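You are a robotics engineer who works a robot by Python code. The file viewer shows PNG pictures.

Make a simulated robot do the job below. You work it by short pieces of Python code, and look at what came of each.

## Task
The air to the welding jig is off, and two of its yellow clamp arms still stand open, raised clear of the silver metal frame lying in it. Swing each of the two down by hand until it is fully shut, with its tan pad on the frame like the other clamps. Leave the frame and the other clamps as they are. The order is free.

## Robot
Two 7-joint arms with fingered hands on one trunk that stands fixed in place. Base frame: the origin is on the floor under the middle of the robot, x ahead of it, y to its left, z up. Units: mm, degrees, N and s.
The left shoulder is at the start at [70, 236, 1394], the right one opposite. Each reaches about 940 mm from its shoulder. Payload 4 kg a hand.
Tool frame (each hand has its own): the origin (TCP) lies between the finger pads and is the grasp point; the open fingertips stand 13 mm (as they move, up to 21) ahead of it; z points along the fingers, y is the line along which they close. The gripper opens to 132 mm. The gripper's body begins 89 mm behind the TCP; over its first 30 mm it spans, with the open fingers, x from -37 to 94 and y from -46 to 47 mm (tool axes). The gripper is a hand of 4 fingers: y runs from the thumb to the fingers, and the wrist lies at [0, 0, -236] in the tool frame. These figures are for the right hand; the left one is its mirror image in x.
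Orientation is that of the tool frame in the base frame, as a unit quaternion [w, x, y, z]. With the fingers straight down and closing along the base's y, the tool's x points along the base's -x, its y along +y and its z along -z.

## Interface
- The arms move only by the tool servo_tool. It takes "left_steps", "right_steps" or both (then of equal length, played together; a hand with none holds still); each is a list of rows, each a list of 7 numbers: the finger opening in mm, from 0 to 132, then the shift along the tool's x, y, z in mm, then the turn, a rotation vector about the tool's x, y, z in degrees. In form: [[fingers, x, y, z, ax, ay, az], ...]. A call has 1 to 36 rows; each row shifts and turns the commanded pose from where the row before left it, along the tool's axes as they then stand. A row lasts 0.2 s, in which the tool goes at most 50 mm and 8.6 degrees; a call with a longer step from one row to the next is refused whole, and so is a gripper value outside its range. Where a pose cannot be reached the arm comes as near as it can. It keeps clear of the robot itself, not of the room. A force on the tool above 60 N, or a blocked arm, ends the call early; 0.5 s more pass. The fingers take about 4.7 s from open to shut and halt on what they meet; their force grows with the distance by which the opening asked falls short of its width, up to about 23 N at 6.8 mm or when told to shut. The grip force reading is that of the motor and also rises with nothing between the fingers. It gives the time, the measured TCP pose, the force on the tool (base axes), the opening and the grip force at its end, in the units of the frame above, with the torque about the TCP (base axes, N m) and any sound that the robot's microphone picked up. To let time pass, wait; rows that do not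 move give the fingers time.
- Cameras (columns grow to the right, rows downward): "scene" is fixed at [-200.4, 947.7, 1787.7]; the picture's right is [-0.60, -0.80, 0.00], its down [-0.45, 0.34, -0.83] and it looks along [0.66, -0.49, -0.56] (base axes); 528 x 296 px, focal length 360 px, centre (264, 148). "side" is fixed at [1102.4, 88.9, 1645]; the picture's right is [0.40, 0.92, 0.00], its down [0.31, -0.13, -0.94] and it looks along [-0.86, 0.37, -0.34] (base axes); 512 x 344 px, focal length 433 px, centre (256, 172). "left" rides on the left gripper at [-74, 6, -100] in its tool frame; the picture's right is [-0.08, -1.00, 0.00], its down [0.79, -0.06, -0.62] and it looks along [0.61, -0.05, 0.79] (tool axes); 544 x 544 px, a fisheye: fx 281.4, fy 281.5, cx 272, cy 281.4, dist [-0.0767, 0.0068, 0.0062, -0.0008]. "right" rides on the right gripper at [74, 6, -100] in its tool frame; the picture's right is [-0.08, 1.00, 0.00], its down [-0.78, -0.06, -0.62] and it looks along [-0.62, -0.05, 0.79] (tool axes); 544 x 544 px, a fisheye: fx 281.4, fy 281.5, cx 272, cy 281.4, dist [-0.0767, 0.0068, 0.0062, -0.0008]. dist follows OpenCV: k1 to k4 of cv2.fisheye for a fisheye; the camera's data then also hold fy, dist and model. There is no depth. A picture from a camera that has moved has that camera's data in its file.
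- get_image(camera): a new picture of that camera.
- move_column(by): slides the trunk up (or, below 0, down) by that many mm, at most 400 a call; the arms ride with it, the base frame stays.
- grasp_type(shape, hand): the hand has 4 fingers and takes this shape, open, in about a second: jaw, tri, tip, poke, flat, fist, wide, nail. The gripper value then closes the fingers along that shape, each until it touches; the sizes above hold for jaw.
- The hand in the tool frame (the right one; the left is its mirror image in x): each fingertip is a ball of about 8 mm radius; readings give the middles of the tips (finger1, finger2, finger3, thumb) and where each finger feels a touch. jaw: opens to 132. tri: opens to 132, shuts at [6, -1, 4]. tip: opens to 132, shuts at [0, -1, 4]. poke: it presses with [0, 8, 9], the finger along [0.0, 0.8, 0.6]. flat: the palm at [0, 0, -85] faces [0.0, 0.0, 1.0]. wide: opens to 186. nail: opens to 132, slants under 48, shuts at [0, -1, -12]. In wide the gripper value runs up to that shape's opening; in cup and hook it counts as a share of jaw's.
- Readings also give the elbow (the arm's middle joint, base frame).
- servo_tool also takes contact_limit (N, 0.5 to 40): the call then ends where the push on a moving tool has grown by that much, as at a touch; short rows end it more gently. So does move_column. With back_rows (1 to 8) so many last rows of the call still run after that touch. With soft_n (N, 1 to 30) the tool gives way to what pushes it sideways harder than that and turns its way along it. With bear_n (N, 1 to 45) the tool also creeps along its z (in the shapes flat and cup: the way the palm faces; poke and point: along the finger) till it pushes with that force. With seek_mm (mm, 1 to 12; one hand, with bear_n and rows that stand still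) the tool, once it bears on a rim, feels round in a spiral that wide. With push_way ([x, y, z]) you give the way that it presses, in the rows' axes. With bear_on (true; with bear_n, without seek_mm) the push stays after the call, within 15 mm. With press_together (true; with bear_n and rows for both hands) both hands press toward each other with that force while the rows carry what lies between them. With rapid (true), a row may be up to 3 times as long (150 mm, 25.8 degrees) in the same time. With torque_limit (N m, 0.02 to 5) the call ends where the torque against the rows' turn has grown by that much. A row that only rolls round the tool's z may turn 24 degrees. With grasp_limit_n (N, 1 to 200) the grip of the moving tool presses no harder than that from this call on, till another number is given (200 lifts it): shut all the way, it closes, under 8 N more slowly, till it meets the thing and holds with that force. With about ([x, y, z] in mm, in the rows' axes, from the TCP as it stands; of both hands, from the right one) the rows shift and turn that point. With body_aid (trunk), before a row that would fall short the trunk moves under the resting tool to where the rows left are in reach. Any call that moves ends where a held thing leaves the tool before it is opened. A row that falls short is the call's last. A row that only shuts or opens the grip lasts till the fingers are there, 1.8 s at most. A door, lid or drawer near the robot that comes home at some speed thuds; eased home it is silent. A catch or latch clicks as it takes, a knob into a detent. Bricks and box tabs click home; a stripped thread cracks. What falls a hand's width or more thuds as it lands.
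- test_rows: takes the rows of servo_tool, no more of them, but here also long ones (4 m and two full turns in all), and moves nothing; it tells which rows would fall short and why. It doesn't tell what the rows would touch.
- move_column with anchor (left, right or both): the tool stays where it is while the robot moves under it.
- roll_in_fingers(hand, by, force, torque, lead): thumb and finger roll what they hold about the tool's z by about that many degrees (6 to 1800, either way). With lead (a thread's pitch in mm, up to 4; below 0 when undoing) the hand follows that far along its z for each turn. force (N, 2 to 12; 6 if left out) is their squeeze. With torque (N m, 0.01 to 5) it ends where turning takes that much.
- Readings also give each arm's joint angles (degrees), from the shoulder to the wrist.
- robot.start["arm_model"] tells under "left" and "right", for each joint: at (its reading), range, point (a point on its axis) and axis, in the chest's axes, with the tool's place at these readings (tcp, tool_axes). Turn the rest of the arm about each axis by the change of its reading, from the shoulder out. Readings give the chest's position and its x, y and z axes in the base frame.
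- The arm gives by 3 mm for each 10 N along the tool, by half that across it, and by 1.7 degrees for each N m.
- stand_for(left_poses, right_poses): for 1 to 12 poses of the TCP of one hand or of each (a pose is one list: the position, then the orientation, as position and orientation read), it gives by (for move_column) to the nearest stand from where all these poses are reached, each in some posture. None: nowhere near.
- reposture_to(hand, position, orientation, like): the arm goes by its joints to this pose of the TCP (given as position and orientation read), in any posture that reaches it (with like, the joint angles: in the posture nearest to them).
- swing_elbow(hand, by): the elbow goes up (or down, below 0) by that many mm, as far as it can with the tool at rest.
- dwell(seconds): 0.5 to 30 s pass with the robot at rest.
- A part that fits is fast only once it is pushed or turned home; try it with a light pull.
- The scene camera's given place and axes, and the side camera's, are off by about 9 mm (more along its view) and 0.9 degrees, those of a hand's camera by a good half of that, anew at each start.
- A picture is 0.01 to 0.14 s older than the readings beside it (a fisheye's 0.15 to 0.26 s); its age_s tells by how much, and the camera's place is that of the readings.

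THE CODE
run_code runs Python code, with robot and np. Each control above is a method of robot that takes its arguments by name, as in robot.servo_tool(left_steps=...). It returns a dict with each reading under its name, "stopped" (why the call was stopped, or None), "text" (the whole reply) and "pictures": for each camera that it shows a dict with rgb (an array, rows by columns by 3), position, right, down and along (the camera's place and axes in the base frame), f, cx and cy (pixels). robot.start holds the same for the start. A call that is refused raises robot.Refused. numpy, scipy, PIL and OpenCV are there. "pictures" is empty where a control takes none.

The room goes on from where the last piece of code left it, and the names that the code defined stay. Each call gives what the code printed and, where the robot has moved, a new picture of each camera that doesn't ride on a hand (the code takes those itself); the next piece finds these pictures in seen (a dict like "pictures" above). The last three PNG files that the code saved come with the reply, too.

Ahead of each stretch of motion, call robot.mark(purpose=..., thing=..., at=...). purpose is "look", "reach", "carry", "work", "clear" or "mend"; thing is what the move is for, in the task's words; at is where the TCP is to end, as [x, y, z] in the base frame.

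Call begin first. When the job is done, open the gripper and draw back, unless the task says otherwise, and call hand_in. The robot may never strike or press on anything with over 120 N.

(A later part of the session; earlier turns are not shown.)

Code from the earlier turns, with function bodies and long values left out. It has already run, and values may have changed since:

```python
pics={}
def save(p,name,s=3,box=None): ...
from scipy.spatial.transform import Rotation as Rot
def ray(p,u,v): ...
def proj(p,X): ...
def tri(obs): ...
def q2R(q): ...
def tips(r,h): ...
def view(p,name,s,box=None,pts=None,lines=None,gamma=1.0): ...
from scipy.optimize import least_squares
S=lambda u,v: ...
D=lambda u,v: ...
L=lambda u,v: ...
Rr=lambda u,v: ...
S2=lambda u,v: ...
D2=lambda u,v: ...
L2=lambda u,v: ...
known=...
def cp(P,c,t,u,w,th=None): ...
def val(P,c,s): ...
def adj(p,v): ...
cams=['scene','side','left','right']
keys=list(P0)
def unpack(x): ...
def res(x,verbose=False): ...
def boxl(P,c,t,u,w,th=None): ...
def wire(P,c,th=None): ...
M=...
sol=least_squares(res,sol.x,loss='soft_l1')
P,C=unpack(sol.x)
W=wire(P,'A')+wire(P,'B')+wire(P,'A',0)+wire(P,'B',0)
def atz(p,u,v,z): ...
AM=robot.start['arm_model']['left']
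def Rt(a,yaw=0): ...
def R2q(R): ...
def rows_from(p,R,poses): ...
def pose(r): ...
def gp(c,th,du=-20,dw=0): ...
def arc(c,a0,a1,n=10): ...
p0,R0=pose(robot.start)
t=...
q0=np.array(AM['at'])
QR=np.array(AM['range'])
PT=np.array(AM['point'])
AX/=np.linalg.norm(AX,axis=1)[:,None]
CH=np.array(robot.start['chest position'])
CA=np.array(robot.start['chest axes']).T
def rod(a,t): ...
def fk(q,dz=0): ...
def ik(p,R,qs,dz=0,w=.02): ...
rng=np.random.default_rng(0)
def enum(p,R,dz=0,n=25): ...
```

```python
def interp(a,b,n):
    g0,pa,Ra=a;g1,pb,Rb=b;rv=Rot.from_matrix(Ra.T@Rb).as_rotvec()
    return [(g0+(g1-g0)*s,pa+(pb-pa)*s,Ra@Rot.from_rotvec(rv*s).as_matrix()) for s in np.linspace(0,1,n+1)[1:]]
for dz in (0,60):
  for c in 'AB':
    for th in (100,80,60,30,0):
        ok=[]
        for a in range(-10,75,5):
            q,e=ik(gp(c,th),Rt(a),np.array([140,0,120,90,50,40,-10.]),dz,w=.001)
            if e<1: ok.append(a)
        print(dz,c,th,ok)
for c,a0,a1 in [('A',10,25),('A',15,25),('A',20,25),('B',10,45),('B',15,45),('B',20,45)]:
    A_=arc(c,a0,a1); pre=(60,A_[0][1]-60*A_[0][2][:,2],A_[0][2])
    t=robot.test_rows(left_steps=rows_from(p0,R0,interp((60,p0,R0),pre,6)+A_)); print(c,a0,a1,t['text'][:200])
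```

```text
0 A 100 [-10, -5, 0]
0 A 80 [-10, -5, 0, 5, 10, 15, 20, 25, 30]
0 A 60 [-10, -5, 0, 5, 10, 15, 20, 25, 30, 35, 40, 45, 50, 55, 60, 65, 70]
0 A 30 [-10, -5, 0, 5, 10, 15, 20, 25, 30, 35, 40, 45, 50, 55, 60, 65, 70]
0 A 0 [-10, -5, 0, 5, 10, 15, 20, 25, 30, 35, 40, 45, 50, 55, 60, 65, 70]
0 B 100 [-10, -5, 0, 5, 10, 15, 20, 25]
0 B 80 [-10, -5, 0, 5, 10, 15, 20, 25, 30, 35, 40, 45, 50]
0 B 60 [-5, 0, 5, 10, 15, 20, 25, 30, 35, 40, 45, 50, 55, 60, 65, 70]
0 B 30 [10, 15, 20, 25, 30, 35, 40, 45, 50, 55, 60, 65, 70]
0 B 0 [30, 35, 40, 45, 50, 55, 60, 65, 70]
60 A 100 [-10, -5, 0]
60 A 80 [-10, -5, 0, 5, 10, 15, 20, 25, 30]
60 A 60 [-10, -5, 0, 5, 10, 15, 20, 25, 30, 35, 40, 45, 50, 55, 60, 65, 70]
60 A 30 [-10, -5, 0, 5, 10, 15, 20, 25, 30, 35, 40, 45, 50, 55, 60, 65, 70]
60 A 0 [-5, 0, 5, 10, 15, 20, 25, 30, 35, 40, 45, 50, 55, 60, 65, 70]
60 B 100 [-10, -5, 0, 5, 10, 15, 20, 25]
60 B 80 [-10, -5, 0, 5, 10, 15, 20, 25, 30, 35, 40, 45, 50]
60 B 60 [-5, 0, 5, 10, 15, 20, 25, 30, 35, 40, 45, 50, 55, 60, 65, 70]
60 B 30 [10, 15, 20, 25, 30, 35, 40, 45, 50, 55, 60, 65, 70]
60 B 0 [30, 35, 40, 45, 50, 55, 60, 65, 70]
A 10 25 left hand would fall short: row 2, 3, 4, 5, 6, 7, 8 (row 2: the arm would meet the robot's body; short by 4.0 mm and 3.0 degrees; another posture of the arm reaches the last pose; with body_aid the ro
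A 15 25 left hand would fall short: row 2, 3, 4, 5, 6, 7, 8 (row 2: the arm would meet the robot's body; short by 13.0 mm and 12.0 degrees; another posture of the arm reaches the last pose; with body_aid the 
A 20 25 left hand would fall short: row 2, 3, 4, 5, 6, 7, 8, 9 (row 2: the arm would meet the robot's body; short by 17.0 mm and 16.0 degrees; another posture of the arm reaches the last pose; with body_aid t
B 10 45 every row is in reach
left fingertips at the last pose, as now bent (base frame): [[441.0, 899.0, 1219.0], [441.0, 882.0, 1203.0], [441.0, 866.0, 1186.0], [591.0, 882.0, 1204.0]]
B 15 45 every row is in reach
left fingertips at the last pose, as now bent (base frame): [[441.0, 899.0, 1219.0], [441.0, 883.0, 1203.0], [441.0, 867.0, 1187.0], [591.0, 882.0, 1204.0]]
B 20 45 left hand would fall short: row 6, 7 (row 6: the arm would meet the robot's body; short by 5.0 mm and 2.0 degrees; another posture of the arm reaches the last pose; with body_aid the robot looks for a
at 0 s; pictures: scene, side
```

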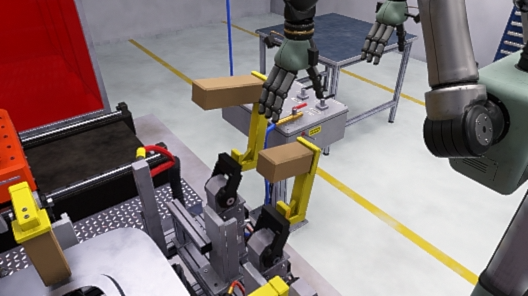

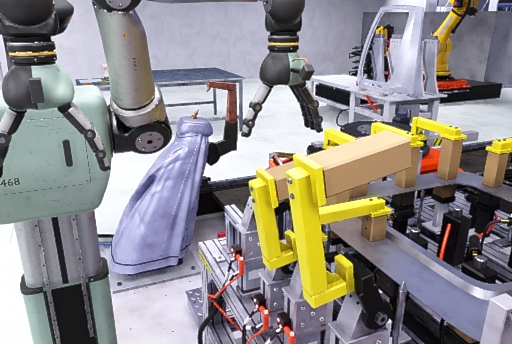

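```python
def Rab(a,b): return Rt(a)@Rot.from_euler('x',-b,degrees=True).as_matrix()
print(Rab(0,10).round(2))
for b in (0,5,10,15,20):
    for a in (-5,0,5,10,15,20):
        R=Rab(a,b);g=gp('A',100,-16,1)-4*R[:,2];pre=(60,g-55*R[:,2],R)
        t=robot.test_rows(left_steps=rows_from(p0,R0,interp((60,p0,R0),pre,8)+interp(pre,(60,g,R),3)))
        q,e=ik(g,R,np.array([140,0,120,90,50,40,-10.]),0,w=.001)
        print(b,a,q.round(0),round(e,1),t['text'].split('\n')[0][:130])
```

```text
[[ 0.   -0.98 -0.17]
 [-1.    0.    0.  ]
 [ 0.    0.17 -0.98]]
0 -5 [137. -18.  92. 129.  73.  45. -25.] 0.0 every row is in reach
0 0 [133. -22.  88. 132.  74.  42. -26.] 0.0 left hand would fall short: row 8 (row 8: the arm would meet the robot's body; short by 5.0 mm and 5.0 degrees; another posture of
0 5 [122. -23.  76. 133.  84.  38. -26.] 7.6 left hand would fall short: row 3, 4, 5, 6, 7, 8, 9, 10, 11 (row 3: the arm would meet the robot's body; short by 6.0 mm and 5.0 d
0 10 [120. -23.  74. 133.  84.  36. -28.] 20.9 left hand would fall short: row 3, 4, 5, 6, 7, 8, 9, 10, 11 (row 3: the arm would meet the robot's body; short by 13.0 mm and 12.0
0 15 [118. -23.  71. 135.  84.  34. -30.] 33.9 left hand would fall short: row 3, 4, 5, 6, 7, 8, 9, 10, 11 (row 3: the arm would meet the robot's body; short by 16.0 mm and 14.0
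0 20 [115. -23.  68. 137.  84.  31. -33.] 46.3 left hand would fall short: row 2, 3, 4, 5, 6, 7, 8, 9, 10, 11 (row 2: the arm would meet the robot's body; short by 10.0 mm and 8
5 -5 [136. -18.  93. 126.  74.  48. -22.] 0.0 every row is in reach
5 0 [131. -23.  89. 128.  75.  45. -23.] 0.0 every row is in reach
5 5 [121. -23.  78. 129.  84.  41. -22.] 9.4 left hand would fall short: row 3, 4, 5, 6, 7, 8, 9, 10, 11 (row 3: the arm would meet the robot's body; short by 6.0 mm and 6.0 d
5 10 [119. -23.  76. 129.  84.  39. -23.] 23.1 left hand would fall short: row 3, 4, 5, 6, 7, 8, 9, 10, 11 (row 3: the arm would meet the robot's body; short by 15.0 mm and 14.0
5 15 [169. -23. 137. 137.  13.  43. -31.] 0.0 left hand would fall short: row 2, 3, 4, 5, 6, 7, 8, 9, 10, 11 (row 2: the arm would meet the robot's body; short by 6.0 mm and 5.
5 20 [170. -23. 142. 138.   7.  41. -30.] 5.4 left hand would fall short: row 2, 3, 4, 5, 6, 7, 8, 9, 10, 11 (row 2: the arm would meet the robot's body; short by 10.0 mm and 9
10 -5 [138. -18.  99. 123.  69.  52. -20.] 0.0 every row is in reach
10 0 [132. -23.  93. 125.  73.  49. -20.] 0.0 every row is in reach
10 5 [120. -23.  80. 125.  84.  44. -18.] 10.2 left hand would fall short: row 3, 5, 6, 7, 8, 9, 10, 11 (row 3: the arm would meet the robot's body; short by 11.0 mm and 11.0 de
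10 10 [118. -23.  78. 125.  84.  43. -19.] 24.0 left hand would fall short: row 2, 3, 4, 5, 6, 7, 8, 9, 10, 11 (row 2: the arm would meet the robot's body; short by 3.0 mm and 3.
10 15 [165. -23. 137. 134.  13.  48. -29.] 0.0 left hand would fall short: row 2, 3, 4, 5, 6, 7, 8, 9, 10, 11 (row 2: the arm would meet the robot's body; short by 7.0 mm and 6.
10 20 [169. -23. 144. 136.   4.  45. -29.] 0.0 left hand would fall short: row 2, 3, 4, 5, 6, 7, 8, 9, 10, 11 (row 2: the arm would meet the robot's body; short by 13.0 mm and 1
15 -5 [139. -17. 104. 121.  66.  56. -18.] 0.0 every row is in reach
15 0 [136. -22. 101. 123.  65.  54. -18.] 0.0 every row is in reach
15 5 [120. -23.  82. 122.  84.  47. -14.] 10.0 every row is in reach
15 10 [157. -23. 129. 129.  24.  54. -27.] 0.0 left hand would fall short: row 2, 3, 4, 5, 6, 7, 8, 9, 10, 11 (row 2: the arm would meet the robot's body; short by 5.0 mm and 5.
15 15 [162. -23. 137. 131.  13.  52. -28.] 0.0 left hand would fall short: row 2, 3, 4, 5, 6, 7, 8, 9, 10, 11 (row 2: the arm would meet the robot's body; short by 9.0 mm and 8.
15 20 [165. -23. 144. 133.   4.  50. -28.] 0.0 left hand would fall short: row 2, 3, 4, 5, 6, 7, 8, 9, 10, 11 (row 2: the arm would meet the robot's body; short by 13.0 mm and 1
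20 -5 [140. -16. 108. 118.  63.  61. -16.] 0.0 every row is in reach
20 0 [138. -21. 106. 120.  61.  59. -16.] 0.0 every row is in reach
20 5 [146. -23. 117. 124.  43.  59. -21.] 0.0 left hand would fall short: row 2 (row 2: the arm would meet the robot's body; short by 6.0 mm and 5.0 degrees; another posture of
20 10 [154. -23. 129. 126.  25.  58. -25.] 0.0 left hand would fall short: row 2, 3, 4, 5, 6, 7, 8, 9, 10, 11 (row 2: the arm would meet the robot's body; short by 6.0 mm and 6.
20 15 [158. -23. 137. 128.  13.  56. -27.] 0.0 left hand would fall short: row 2, 3, 4, 5, 6, 7, 8, 9, 10, 11 (row 2: the arm would meet the robot's body; short by 9.0 mm and 9.
20 20 [161. -23. 144. 130.   4.  54. -27.] 0.0 left hand would fall short: row 2, 3, 4, 5, 6, 7, 8, 9, 10, 11 (row 2: the arm would meet the robot's body; short by 13.0 mm and 1
at 0 s; pictures: scene, side
```

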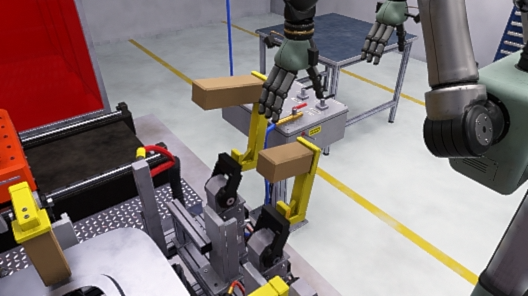

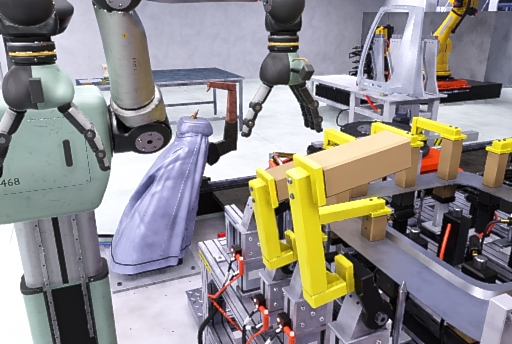

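```python
def ease(n,f=.25):
    t=(np.arange(n)+.5)/n; v=np.minimum(1,np.minimum(t,1-t)/f); return np.cumsum(v)/v.sum()
def line(a,b,n,f=.25):
    g0,pa,Ra=a;g1,pb,Rb=b;rv=Rot.from_matrix(Ra.T@Rb).as_rotvec()
    return [(g1,pa+(pb-pa)*s,Ra@Rot.from_rotvec(rv*s).as_matrix()) for s in ease(n,f)]
def show(r): print('\n'.join(l for l in r['text'].split('\n') if not l.startswith(('right','chest axes'))),'\nstopped:',r['stopped'])
RA=Rab(0,5);gA=gp('A',100,-18,1.5);preA=gA-66*RA[:,2]
rows=rows_from(p0,R0,line((132,p0,R0),(58,preA,RA),15))
t=robot.test_rows(left_steps=rows);print(t['text'],preA)
if 'every row' in t['text']:
    robot.mark(purpose='reach',thing='near open yellow clamp arm',at=list(map(float,gA-10*RA[:,2])))
    r=robot.grasp_type(shape='tip',hand='left')
    r=robot.servo_tool(left_steps=rows);show(r)
    # hand camera correction, kept in the tool frame
    vL=sol.x[12:18];vLt=np.r_[R0.T@vL[:3],R0.T@vL[3:]]
    def cam(c,r=None):
        p=robot.get_image(camera=c)['pictures'][c]
        if c=='left':
            R=pose(r)[1];return adj(p,np.r_[R@vLt[:3],R@vLt[3:]])
        i=cams.index(c);return adj(p,sol.x[6*i:6*i+6])
    W=wire(P,'A')+wire(P,'B')
    l1=cam('left',r)
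    view(l1,'left.png',2.5,pts=np.r_[tips(r,'left'),[gA]],lines=W,gamma=.7)
    view(cam('side'),'side.png',6,(220,50,360,230),pts=tips(r,'left'),lines=W,gamma=.8)
```

```text
every row is in reach
left fingertips at the last pose, as now bent (base frame): [[236.0, 451.0, 1353.0], [236.0, 428.0, 1353.0], [236.0, 405.0, 1353.0], [385.0, 427.0, 1341.0]] [ 311.98916415  429.80465523 1350.18396309]
clock: 5.6
left_position: [310.0, 427.6, 1352.0]
left_orientation: [-0.031, -0.705, 0.708, 0.029]
left_ft_force: [0.8, -0.9, -0.1]
left_moment: [-0.01, -0.03, 0.0]
left_gripper_width: 57.6
left_gripper_force: 0.0
left_shape: tip
left_fingertips: [[-22.5, 102.9, -11.6], [0.3, 37.0, 5.6], [23.5, 103.5, -11.8], [-0.3, -39.2, 3.8]]
left_joint angles: [167.4, -18.5, 120.7, 125.6, 36.0, 61.8, -27.4]
left_elbow: [159.7, 153.7, 1719.7]
left joints allow a turn about the tool's z of: [0.0, -200.0]
trunk travel left (down, up): [-873.0, 67.0]
chest position: [2.8, 0.6, 1392.4] 
stopped: None
at 6 s; pictures: scene, side, left.png, side.png
```

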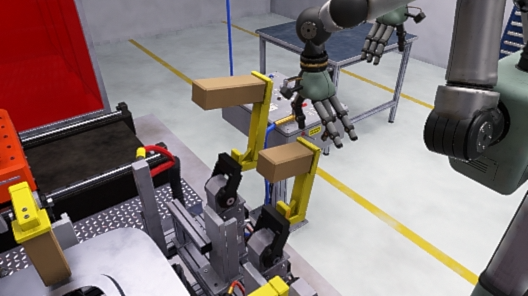

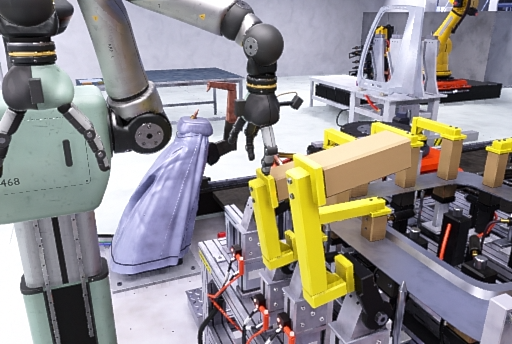

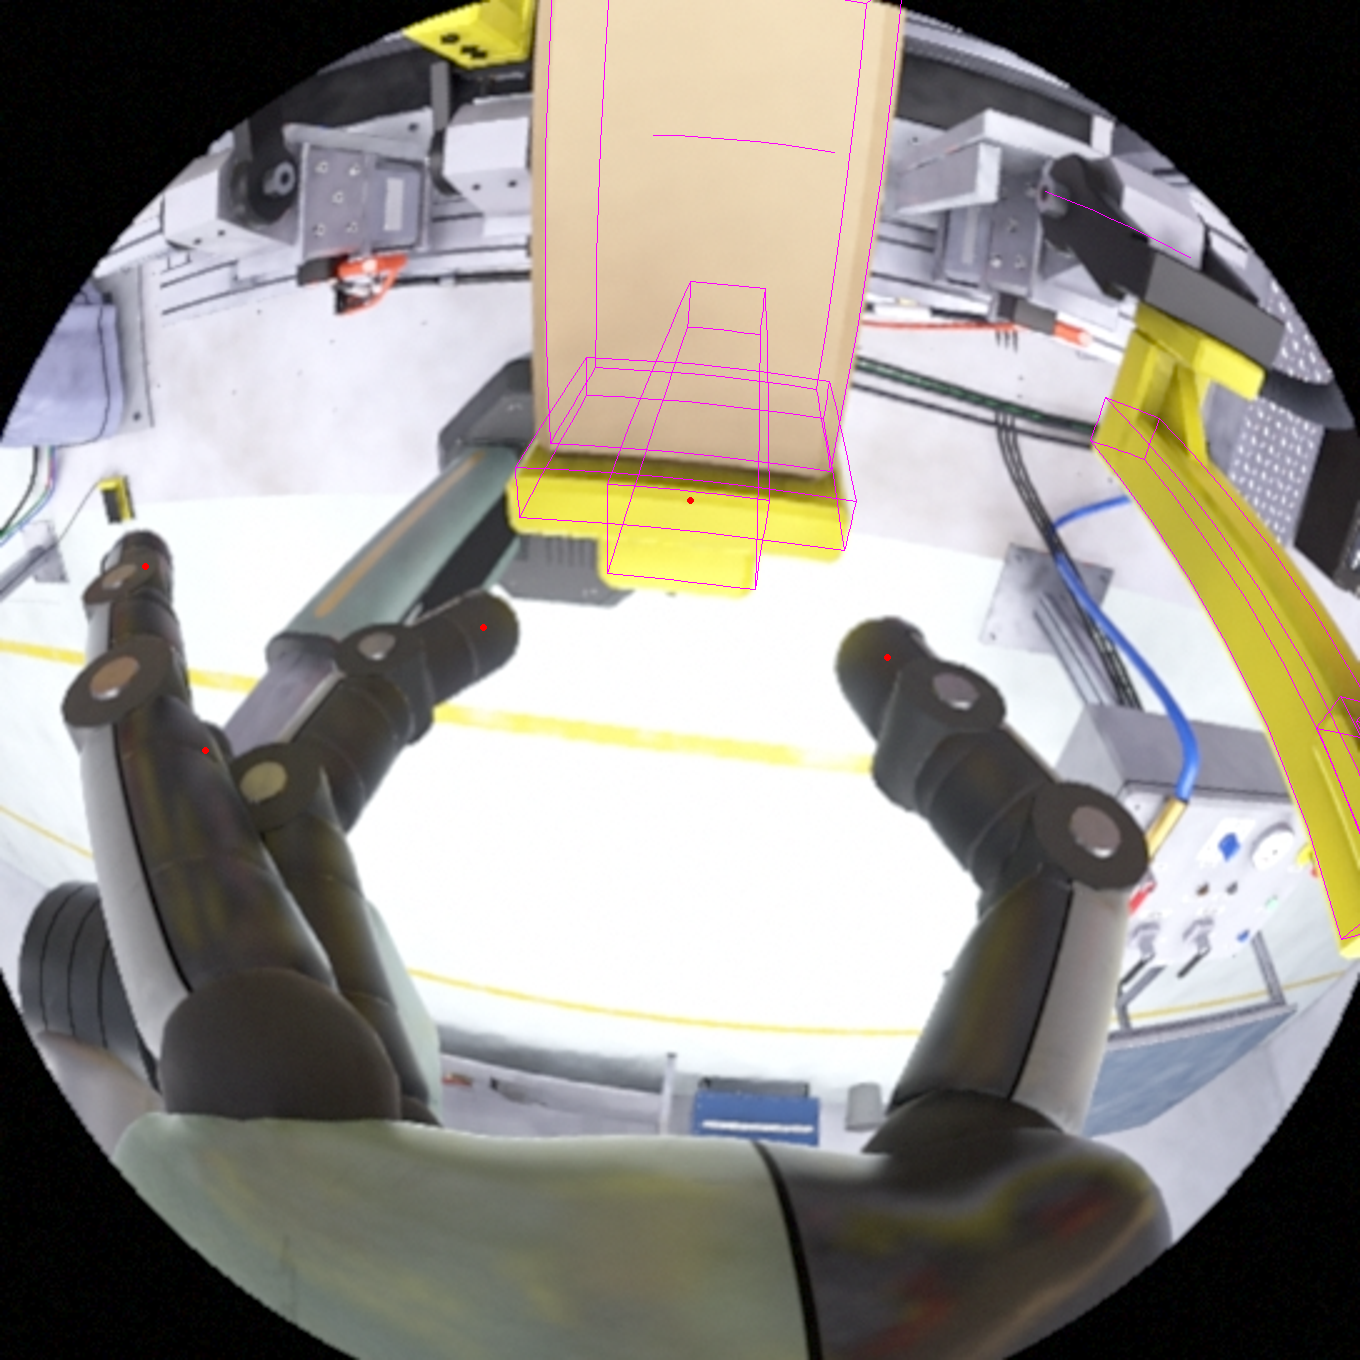

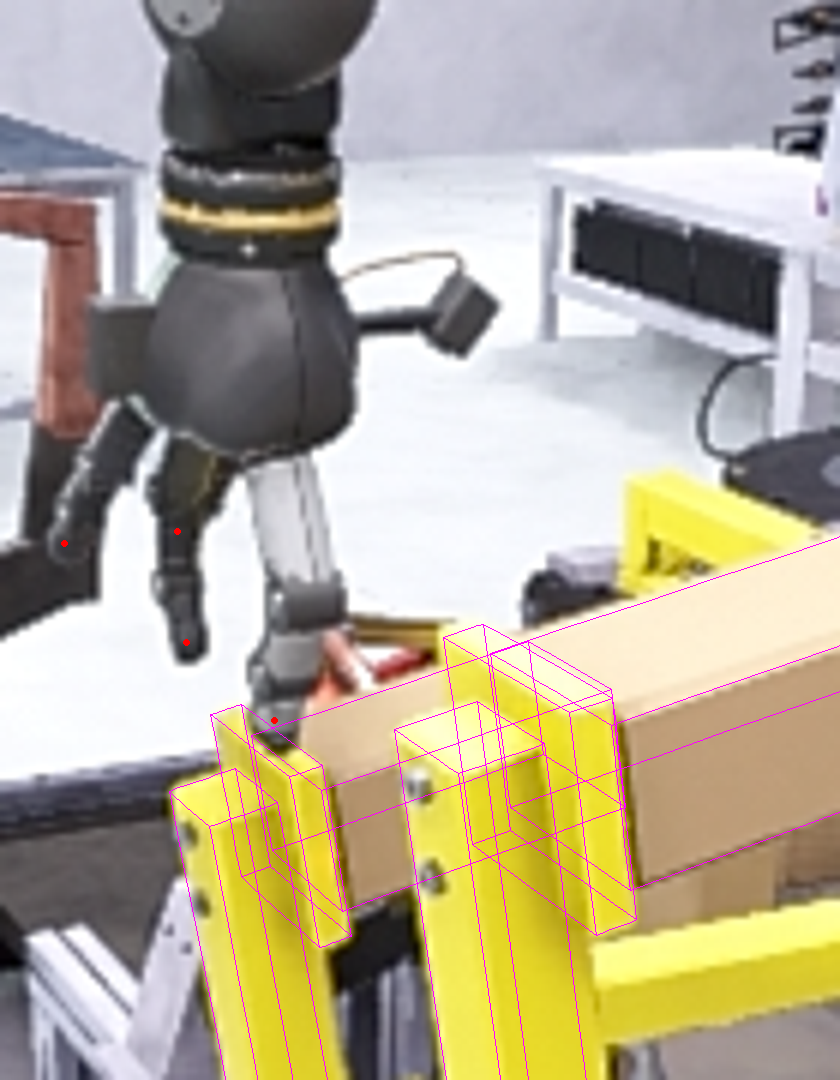

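```python
r1=r; pics['left1']=robot.get_image(camera='left')['pictures']['left']; R1=pose(r1)[1]
L1=lambda u,v:('left1',u/2.5,v/2.5)
M+=[('A','-pw','pu1','wq',[L1(507,475)]),('A','-pw','pu1','wb',[L1(510,529)]),('A','pw','pu1','wq',[L1(852,510)]),('A','pw','pu1','wb',[L1(839,562)]),
('A','-bw','ue','wt',[L1(600,585)]),('A','bw','ue','wt',[L1(754,601)]),('B','-hub',0,0,[L1(1045,194)]),('B','-bw','uh','wt',[L1(1094,450)])]
T1=tips(r1,'left')
known+=[(T1[1],L1(478,630)),(T1[3],L1(881,660)),(T1[1],('side',220+187/6,50+643/6)),(T1[3],('side',220+274/6,50+722/6))]
extra={'left1':R1}
def unpack(x):
    Cc={c:adj(pics[c],x[6*i:6*i+6]) for i,c in enumerate(cams)}
    for k,R in extra.items(): Cc[k]=adj(pics[k],np.r_[R@R0.T@x[12:15],R@R0.T@x[15:18]])
    return dict(zip(keys,x[24:])),Cc
sol=least_squares(res,sol.x,loss='soft_l1'); P,C=unpack(sol.x);res(sol.x,True)
vL=sol.x[12:18];vLt=np.r_[R0.T@vL[:3],R0.T@vL[3:]]
print(sol.x[:24].reshape(4,6).round(2)); print({k:round(float(v),1) for k,v in P.items()})
gA=gp('A',P['Ath'],-18,1);print(gA)
off=np.array([0,-1,5.])
p1,_=pose(r1)
tA=gA-RA@off
def swing(c,th0,th1,af,n,f=.2,g=0,du=-18,dw=1,ss=None):
    out=[]
    for s in (ease(n,f) if ss is None else ss):
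        th=th0+(th1-th0)*s;R=af(th);out.append((g,gp(c,th,du,dw)-R@off,R))
    return out
afA=lambda th:Rab(20*(1-th/P['Ath']),5)
t=robot.test_rows(left_steps=rows_from(p1,R1,line((58,p1,R1),(52,tA,RA),6)+swing('A',P['Ath'],-2,afA,28)));print(t['text'])
```

```text
k scene [0.2 0.4]
k scene [0.  0.2]
k scene [0.1 0. ]
k scene [-0.6  0.2]
k scene [0.2 0.5]
k scene [0.4 0.3]
k scene [0.2 0.4]
k scene [ 0.2 -0. ]
k side [ 0.4 -0.1]
k side [ 0.7 -0.3]
k side [ 0.5 -0.4]
k side [0.1 0.2]
k side [0.2 0.3]
k left [-1.5  0.3]
k left [-1.7  0.5]
k left [-1.7  1.6]
k left [-1.4  1.5]
k left1 [-0.3 -0. ]
k left1 [-0.4  0. ]
k side [0.1 0.2]
k side [ 0.3 -0.2]
B -pw pu1 wb side [0.4 1.5]
B -bw uh wt side [ 0.6 -1.6]
B -bw uh wt left [1.7 0. ]
B bw ub wb side [-1.9  0.5]
B -hub 0 0 left [-1.6  0.3]
A -dw du1 wp left [ 2.3 -0.1]
A dw du0 wp left [-1.5  0.9]
A -pw pu1 wb side [-1.8 -0.3]
A -pw pu1 wq left [-0.6  1.5]
A -bw ue wt left [0.2 2.2]
A -bw ub wb scene [ 1.6 -1.3]
[[ 3.54  9.67  5.12  0.03  0.02 -0.57]
 [-4.12 -3.18 -4.53 -0.43 -0.09  0.04]
 [-3.28 -2.12  1.09  0.51  0.24 -0.02]
 [-1.35 -1.29  1.95  0.03  0.07  0.04]]
{'yaw': 0.0, 'bw': 19.3, 'pw': 35.2, 'hub': 51.0, 'fw': 18.6, 'Ax': 306.5, 'Ay': 571.0, 'Az': 1041.5, 'Ath': 100.5, 'Aue': 283.8, 'Awt': 109.2, 'Awb': 82.5, 'Awq': 69.1, 'Awp': -48.6, 'Auh': 68.8, 'Aub': 96.5, 'Apu1': 299.2, 'Apu0': 231.5, 'Adu1': 286.4, 'Adu0': 238.5, 'Adw': 30.5, 'Afu': 128.4, 'Afw0': 29.5, 'Afw1': 44.2, 'Bx': 517.1, 'By': 572.5, 'Bz': 1092.9, 'Bth': 99.6, 'Bue': 328.6, 'Bwt': 123.9, 'Bwb': 97.7, 'Bwq': 85.0, 'Bwp': -90.8, 'Buh': 65.2, 'Bub': 94.3, 'Bpu1': 343.3, 'Bpu0': 277.4, 'Bdu1': 335.3, 'Bdu0': 285.9, 'Bdw': 32.8, 'Bfu': 124.0, 'Bfw0': 33.9, 'Bfw1': 49.4}
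[ 306.56364445  427.4990361  1285.32140421]
every row is in reach
left fingertips at the last pose, as now bent (base frame): [[203.0, 853.0, 1163.0], [267.0, 839.0, 1134.0], [203.0, 810.0, 1147.0], [343.0, 842.0, 1128.0]]
at 6 s; pictures: scene, side
```

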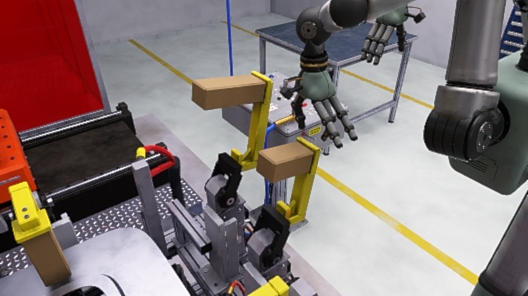

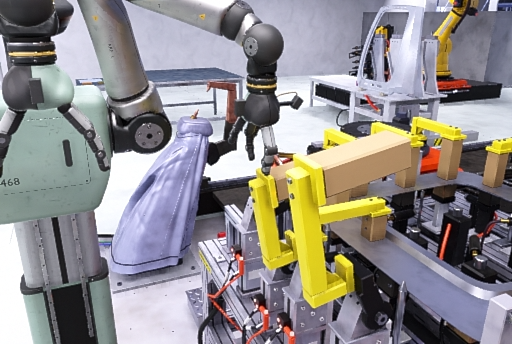

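```python
robot.mark(purpose='reach',thing='near open yellow clamp arm',at=list(map(float,tA)))
r=robot.servo_tool(left_steps=rows_from(p1,R1,line((58,p1,R1),(52,tA,RA),7)),contact_limit=10);show(r)
if r['stopped'] is None and np.linalg.norm(pose(r)[0]-tA)<4:
    r=robot.servo_tool(left_steps=[[0,0,0,0,0,0,0]]);show(r)
print(tA)
W=wire(P,'A')+wire(P,'B')
view(cam('left',r),'left.png',4,(120,100,420,400),pts=np.r_[tips(r,'left'),[gA]],lines=W,gamma=1)
view(cam('side'),'side.png',8,(220,120,340,240),pts=tips(r,'left'),gamma=.8)
```

```text
clock: 8.6
left_position: [305.5, 427.0, 1290.2]
left_orientation: [0.031, 0.707, -0.706, -0.03]
left_ft_force: [-0.3, 0.3, -0.4]
left_moment: [0.0, 0.0, 0.03]
left_gripper_width: 52.1
left_gripper_force: 0.2
left_shape: tip
left_fingertips: [[-22.5, 102.9, -11.6], [0.6, 34.3, 4.3], [23.5, 103.5, -11.8], [-0.1, -35.9, 3.6]]
left_joint angles: [161.9, -16.9, 121.5, 131.6, 33.3, 51.1, -30.7]
left_elbow: [187.8, 161.5, 1712.9]
left joints allow a turn about the tool's z of: [30.0, -200.0]
trunk travel left (down, up): [-873.0, 67.0]
chest position: [3.2, 0.7, 1392.1] 
stopped: None
clock: 10.3
left_position: [305.5, 426.9, 1289.8]
left_orientation: [0.03, 0.707, -0.706, -0.029]
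left_ft_force: [0.4, -1.7, 0.1]
left_mean force: [-0.15, -0.14, -0.08]
left_moment: [0.03, 0.0, 0.04]
left_gripper_width: 33.7
left_gripper_force: 23.2
left_shape: tip
left_fingertips: [[-23.2, 90.4, -3.3], [-0.2, 22.7, 4.8], [23.3, 90.4, -2.5], [0.5, -25.7, 3.1]]
left_touch: [-, [0.3, 19.0, 4.1], -, [0.9, -19.2, 3.7]]
left_joint angles: [161.9, -16.9, 121.5, 131.6, 33.3, 51.0, -30.7]
left_elbow: [187.8, 161.5, 1712.9]
left joints allow a turn about the tool's z of: [30.0, -200.0]
trunk travel left (down, up): [-873.0, 67.0]
chest position: [3.2, 0.8, 1392.0] 
stopped: None
[ 306.00322847  427.4990361  1290.38953344]
at 10 s; pictures: scene, side, left.png, side.png
```

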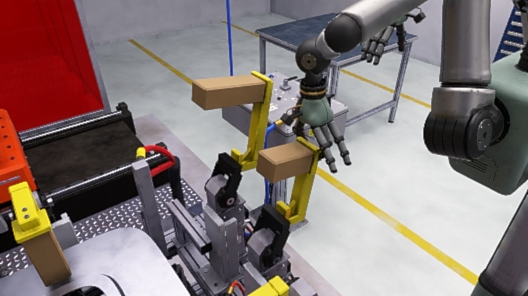

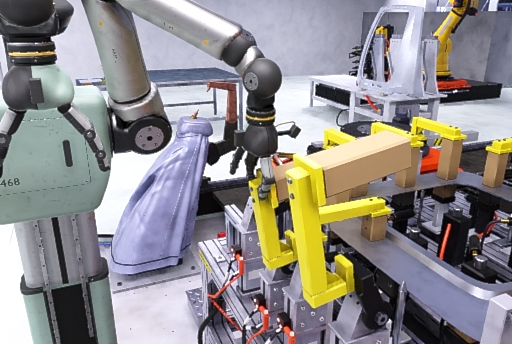

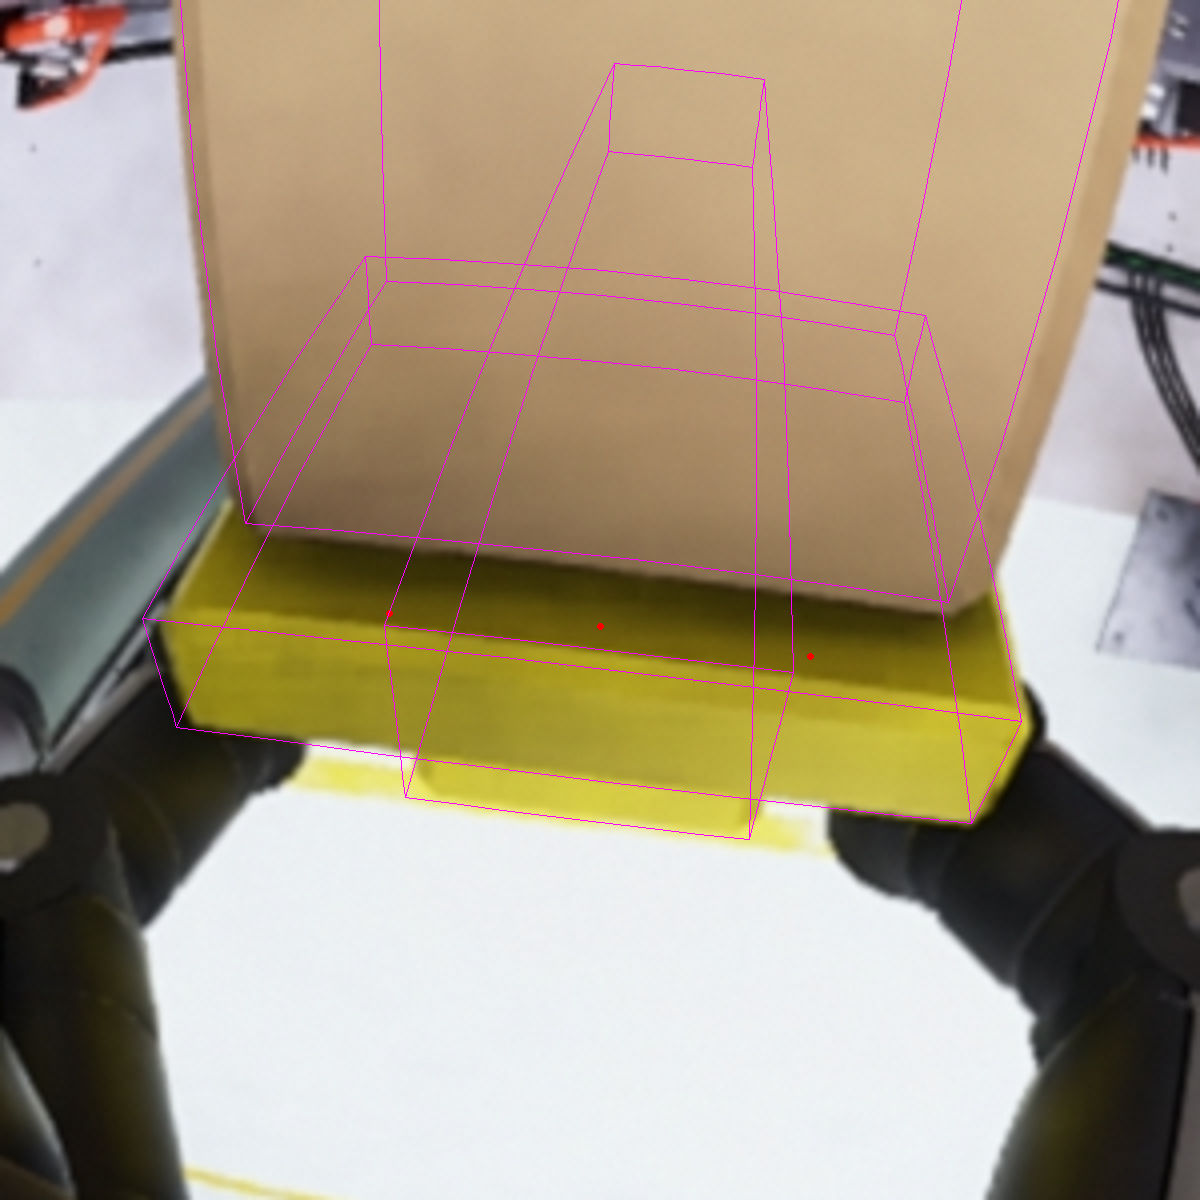

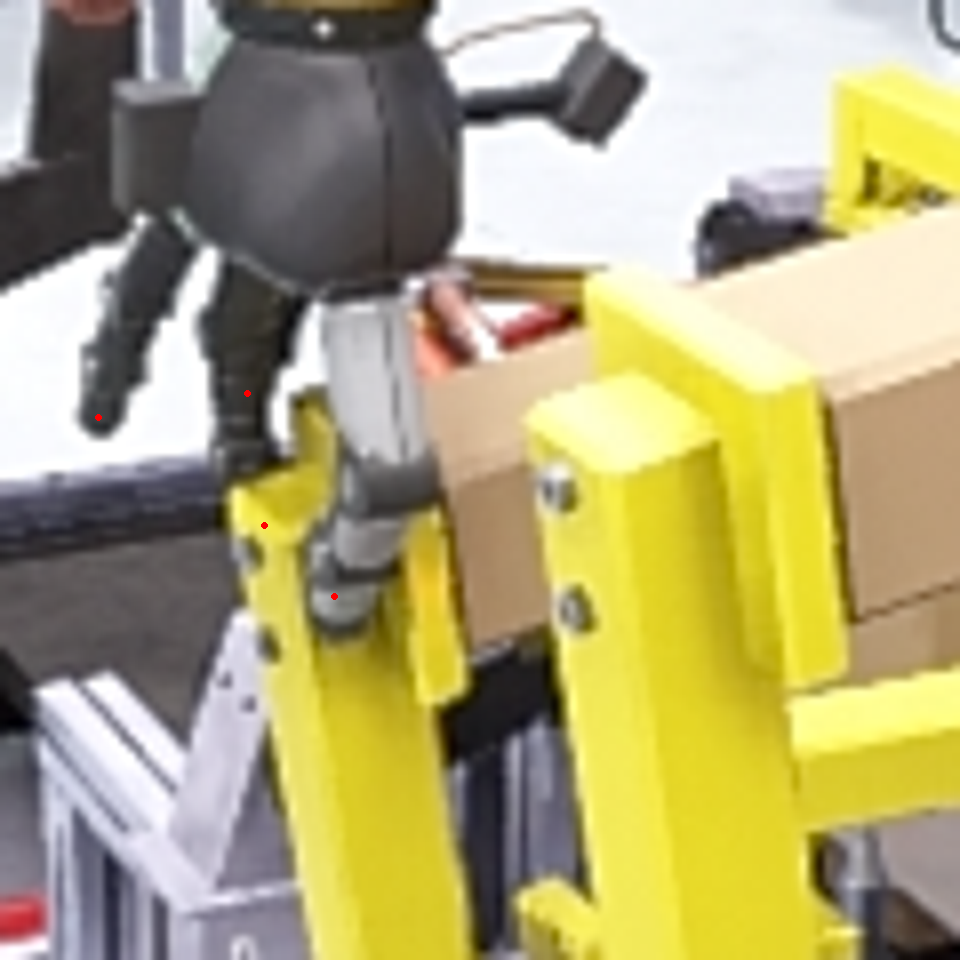

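```python
off=np.array([0,-1,4.])
def state(c,r):
    p,R=pose(r);g=p+R@off;H=np.array([P[c+'y'],P[c+'z']]);d=g[1:]-H;rad=np.linalg.norm(d);er=d/rad;et=np.array([er[1],-er[0]])
    F=np.array(r.get('left_mean force',r['left_ft_force']))
    return dict(g=g.round(1),rad=round(rad,1),ang=round(np.degrees(np.arctan2(d[1],d[0])),2),Fr=round(F[1:]@er,1),Ft=round(F[1:]@et,1),Fx=F[0])
def arcp(c,g0,th):
    H=np.array([P[c+'x'],P[c+'y'],P[c+'z']]);return H+Rot.from_euler('x',th-100,degrees=True).apply(g0-H)
def sw(c,g0,th0,th1,af,ss,g=0):
    out=[]
    for s in ss:
        th=th0+(th1-th0)*s;R=af(th);out.append((g,arcp(c,g0,th)-R@off,R))
    return out
afA=lambda th:Rab(20*(1-th/100),5)
g0A=pose(r)[0]+RA@off; print(state('A',r))
def go(c,g0,th0,th1,af,ss,hold=0,**k):
    ps=sw(c,g0,th0,th1,af,np.r_[0,ss]);rows=rows_from(ps[0][1],ps[0][2],ps[1:])+[[0]*7]*hold
    return robot.servo_tool(left_steps=rows,**k)
robot.mark(purpose='work',thing='near open yellow clamp arm',at=list(map(float,arcp('A',g0A,0)-afA(0)@off)))
r=go('A',g0A,100,75,afA,ease(12));show(r);print(state('A',r),arcp('A',g0A,75))
W=wire(P,'A',75.5)
view(cam('left',r),'left.png',2,lines=W)
view(cam('scene'),'scene.png',6,(170,80,370,296),pts=tips(r,'left'),lines=W,gamma=.8)
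```

```text
{'g': array([ 306.2,  426.9, 1285.7]), 'rad': np.float64(283.6), 'ang': np.float64(120.55), 'Fr': np.float64(0.0), 'Ft': np.float64(-0.2), 'Fx': np.float64(-0.15)}
clock: 13.1
left_position: [305.6, 533.9, 1329.1]
left_orientation: [-0.008, -0.7, 0.712, 0.057]
left_ft_force: [5.1, -17.6, -2.2]
left_moment: [-0.43, -0.07, -0.48]
left_gripper_width: 32.9
left_gripper_force: 23.4
left_shape: tip
left_fingertips: [[-23.4, 77.0, 2.8], [-0.1, 22.2, 5.2], [23.1, 77.4, 3.5], [-0.1, -26.9, 3.6]]
left_touch: [-, [-0.2, 16.8, 3.9], -, [-1.9, -24.5, 7.8]]
left_joint angles: [157.8, -7.2, 111.8, 117.5, 30.6, 54.9, -40.9]
left_elbow: [212.5, 223.1, 1716.3]
left joints allow a turn about the tool's z of: [140.0, -220.0]
trunk travel left (down, up): [-873.0, 67.0]
chest position: [5.0, -3.5, 1393.8] 
stopped: None
{'g': array([ 306.2,  534.2, 1325. ]), 'rad': np.float64(285.9), 'ang': np.float64(97.41), 'Fr': np.float64(0.1), 'Ft': np.float64(-17.7), 'Fx': np.float64(5.1)} [ 306.14757173  543.6140439  1323.75653064]
at 13 s; pictures: scene, side, left.png, scene.png
```

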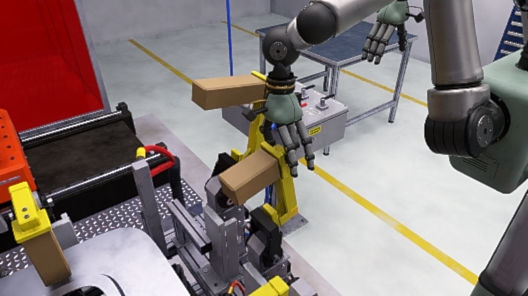

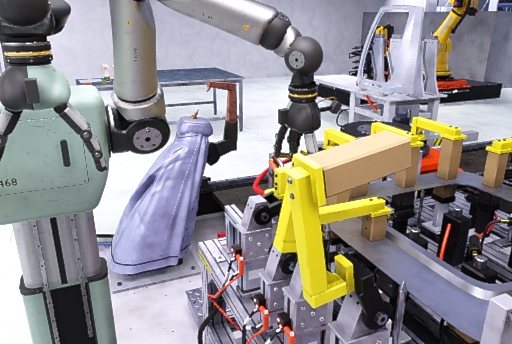

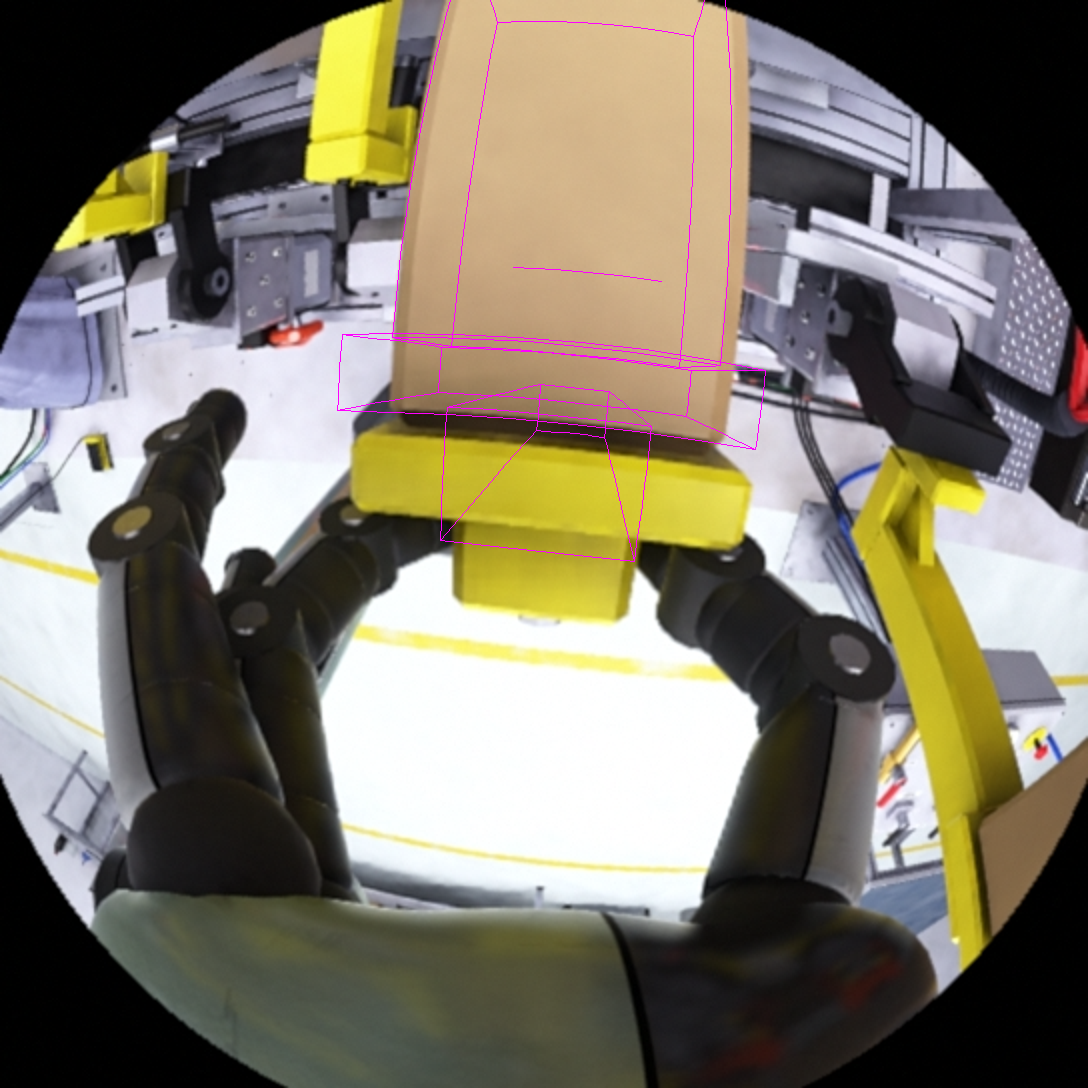

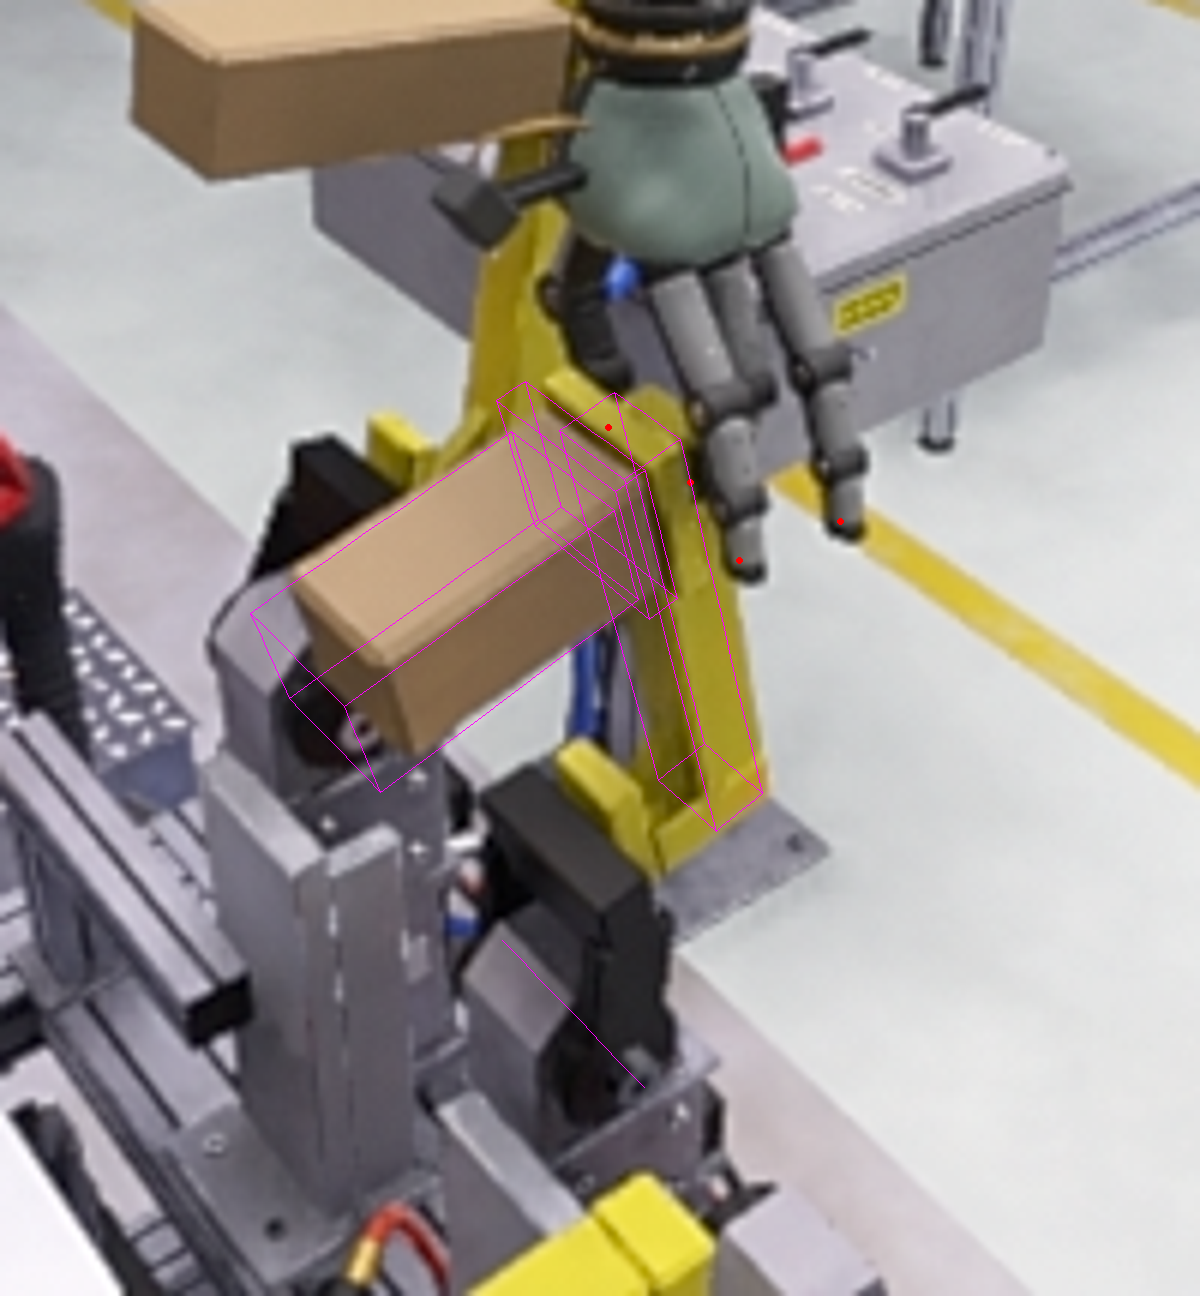

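```python
r=go('A',g0A,75,5,afA,ease(28,.2));show(r);print(state('A',r),arcp('A',g0A,5))
W=wire(P,'A',7.5)
view(cam('left',r),'left.png',2,lines=W)
view(cam('side'),'side.png',6,(290,130,490,300),pts=tips(r,'left'),lines=W,gamma=.8)
```

```text
clock: 19.2
left_position: [306.9, 825.4, 1172.8]
left_orientation: [-0.087, 0.698, -0.696, -0.14]
left_ft_force: [5.6, -3.0, 5.5]
left_moment: [-0.22, -0.34, -0.18]
left_gripper_width: 34.1
left_gripper_force: 22.8
left_shape: tip
left_fingertips: [[-23.4, 77.0, 2.8], [0.1, 24.5, 4.5], [23.1, 77.4, 3.5], [-0.3, -25.4, 1.9]]
left_touch: [-, [0.7, 18.4, 5.4], -, [1.8, -21.8, 5.9]]
left_joint angles: [134.4, 32.5, 112.4, 81.6, 23.2, 33.3, -47.4]
left_elbow: [275.7, 448.1, 1577.8]
left joints allow a turn about the tool's z of: [160.0, -260.0]
trunk travel left (down, up): [-873.0, 67.0]
chest position: [4.3, 1.3, 1392.8] 
stopped: None
{'g': array([ 307.6,  826.7, 1168.9]), 'rad': np.float64(285.7), 'ang': np.float64(26.49), 'Fr': np.float64(-0.2), 'Ft': np.float64(-6.3), 'Fx': np.float64(5.6)} [ 306.14757173  826.87393841 1163.80208889]
at 19 s; pictures: scene, side, left.png, side.png
```

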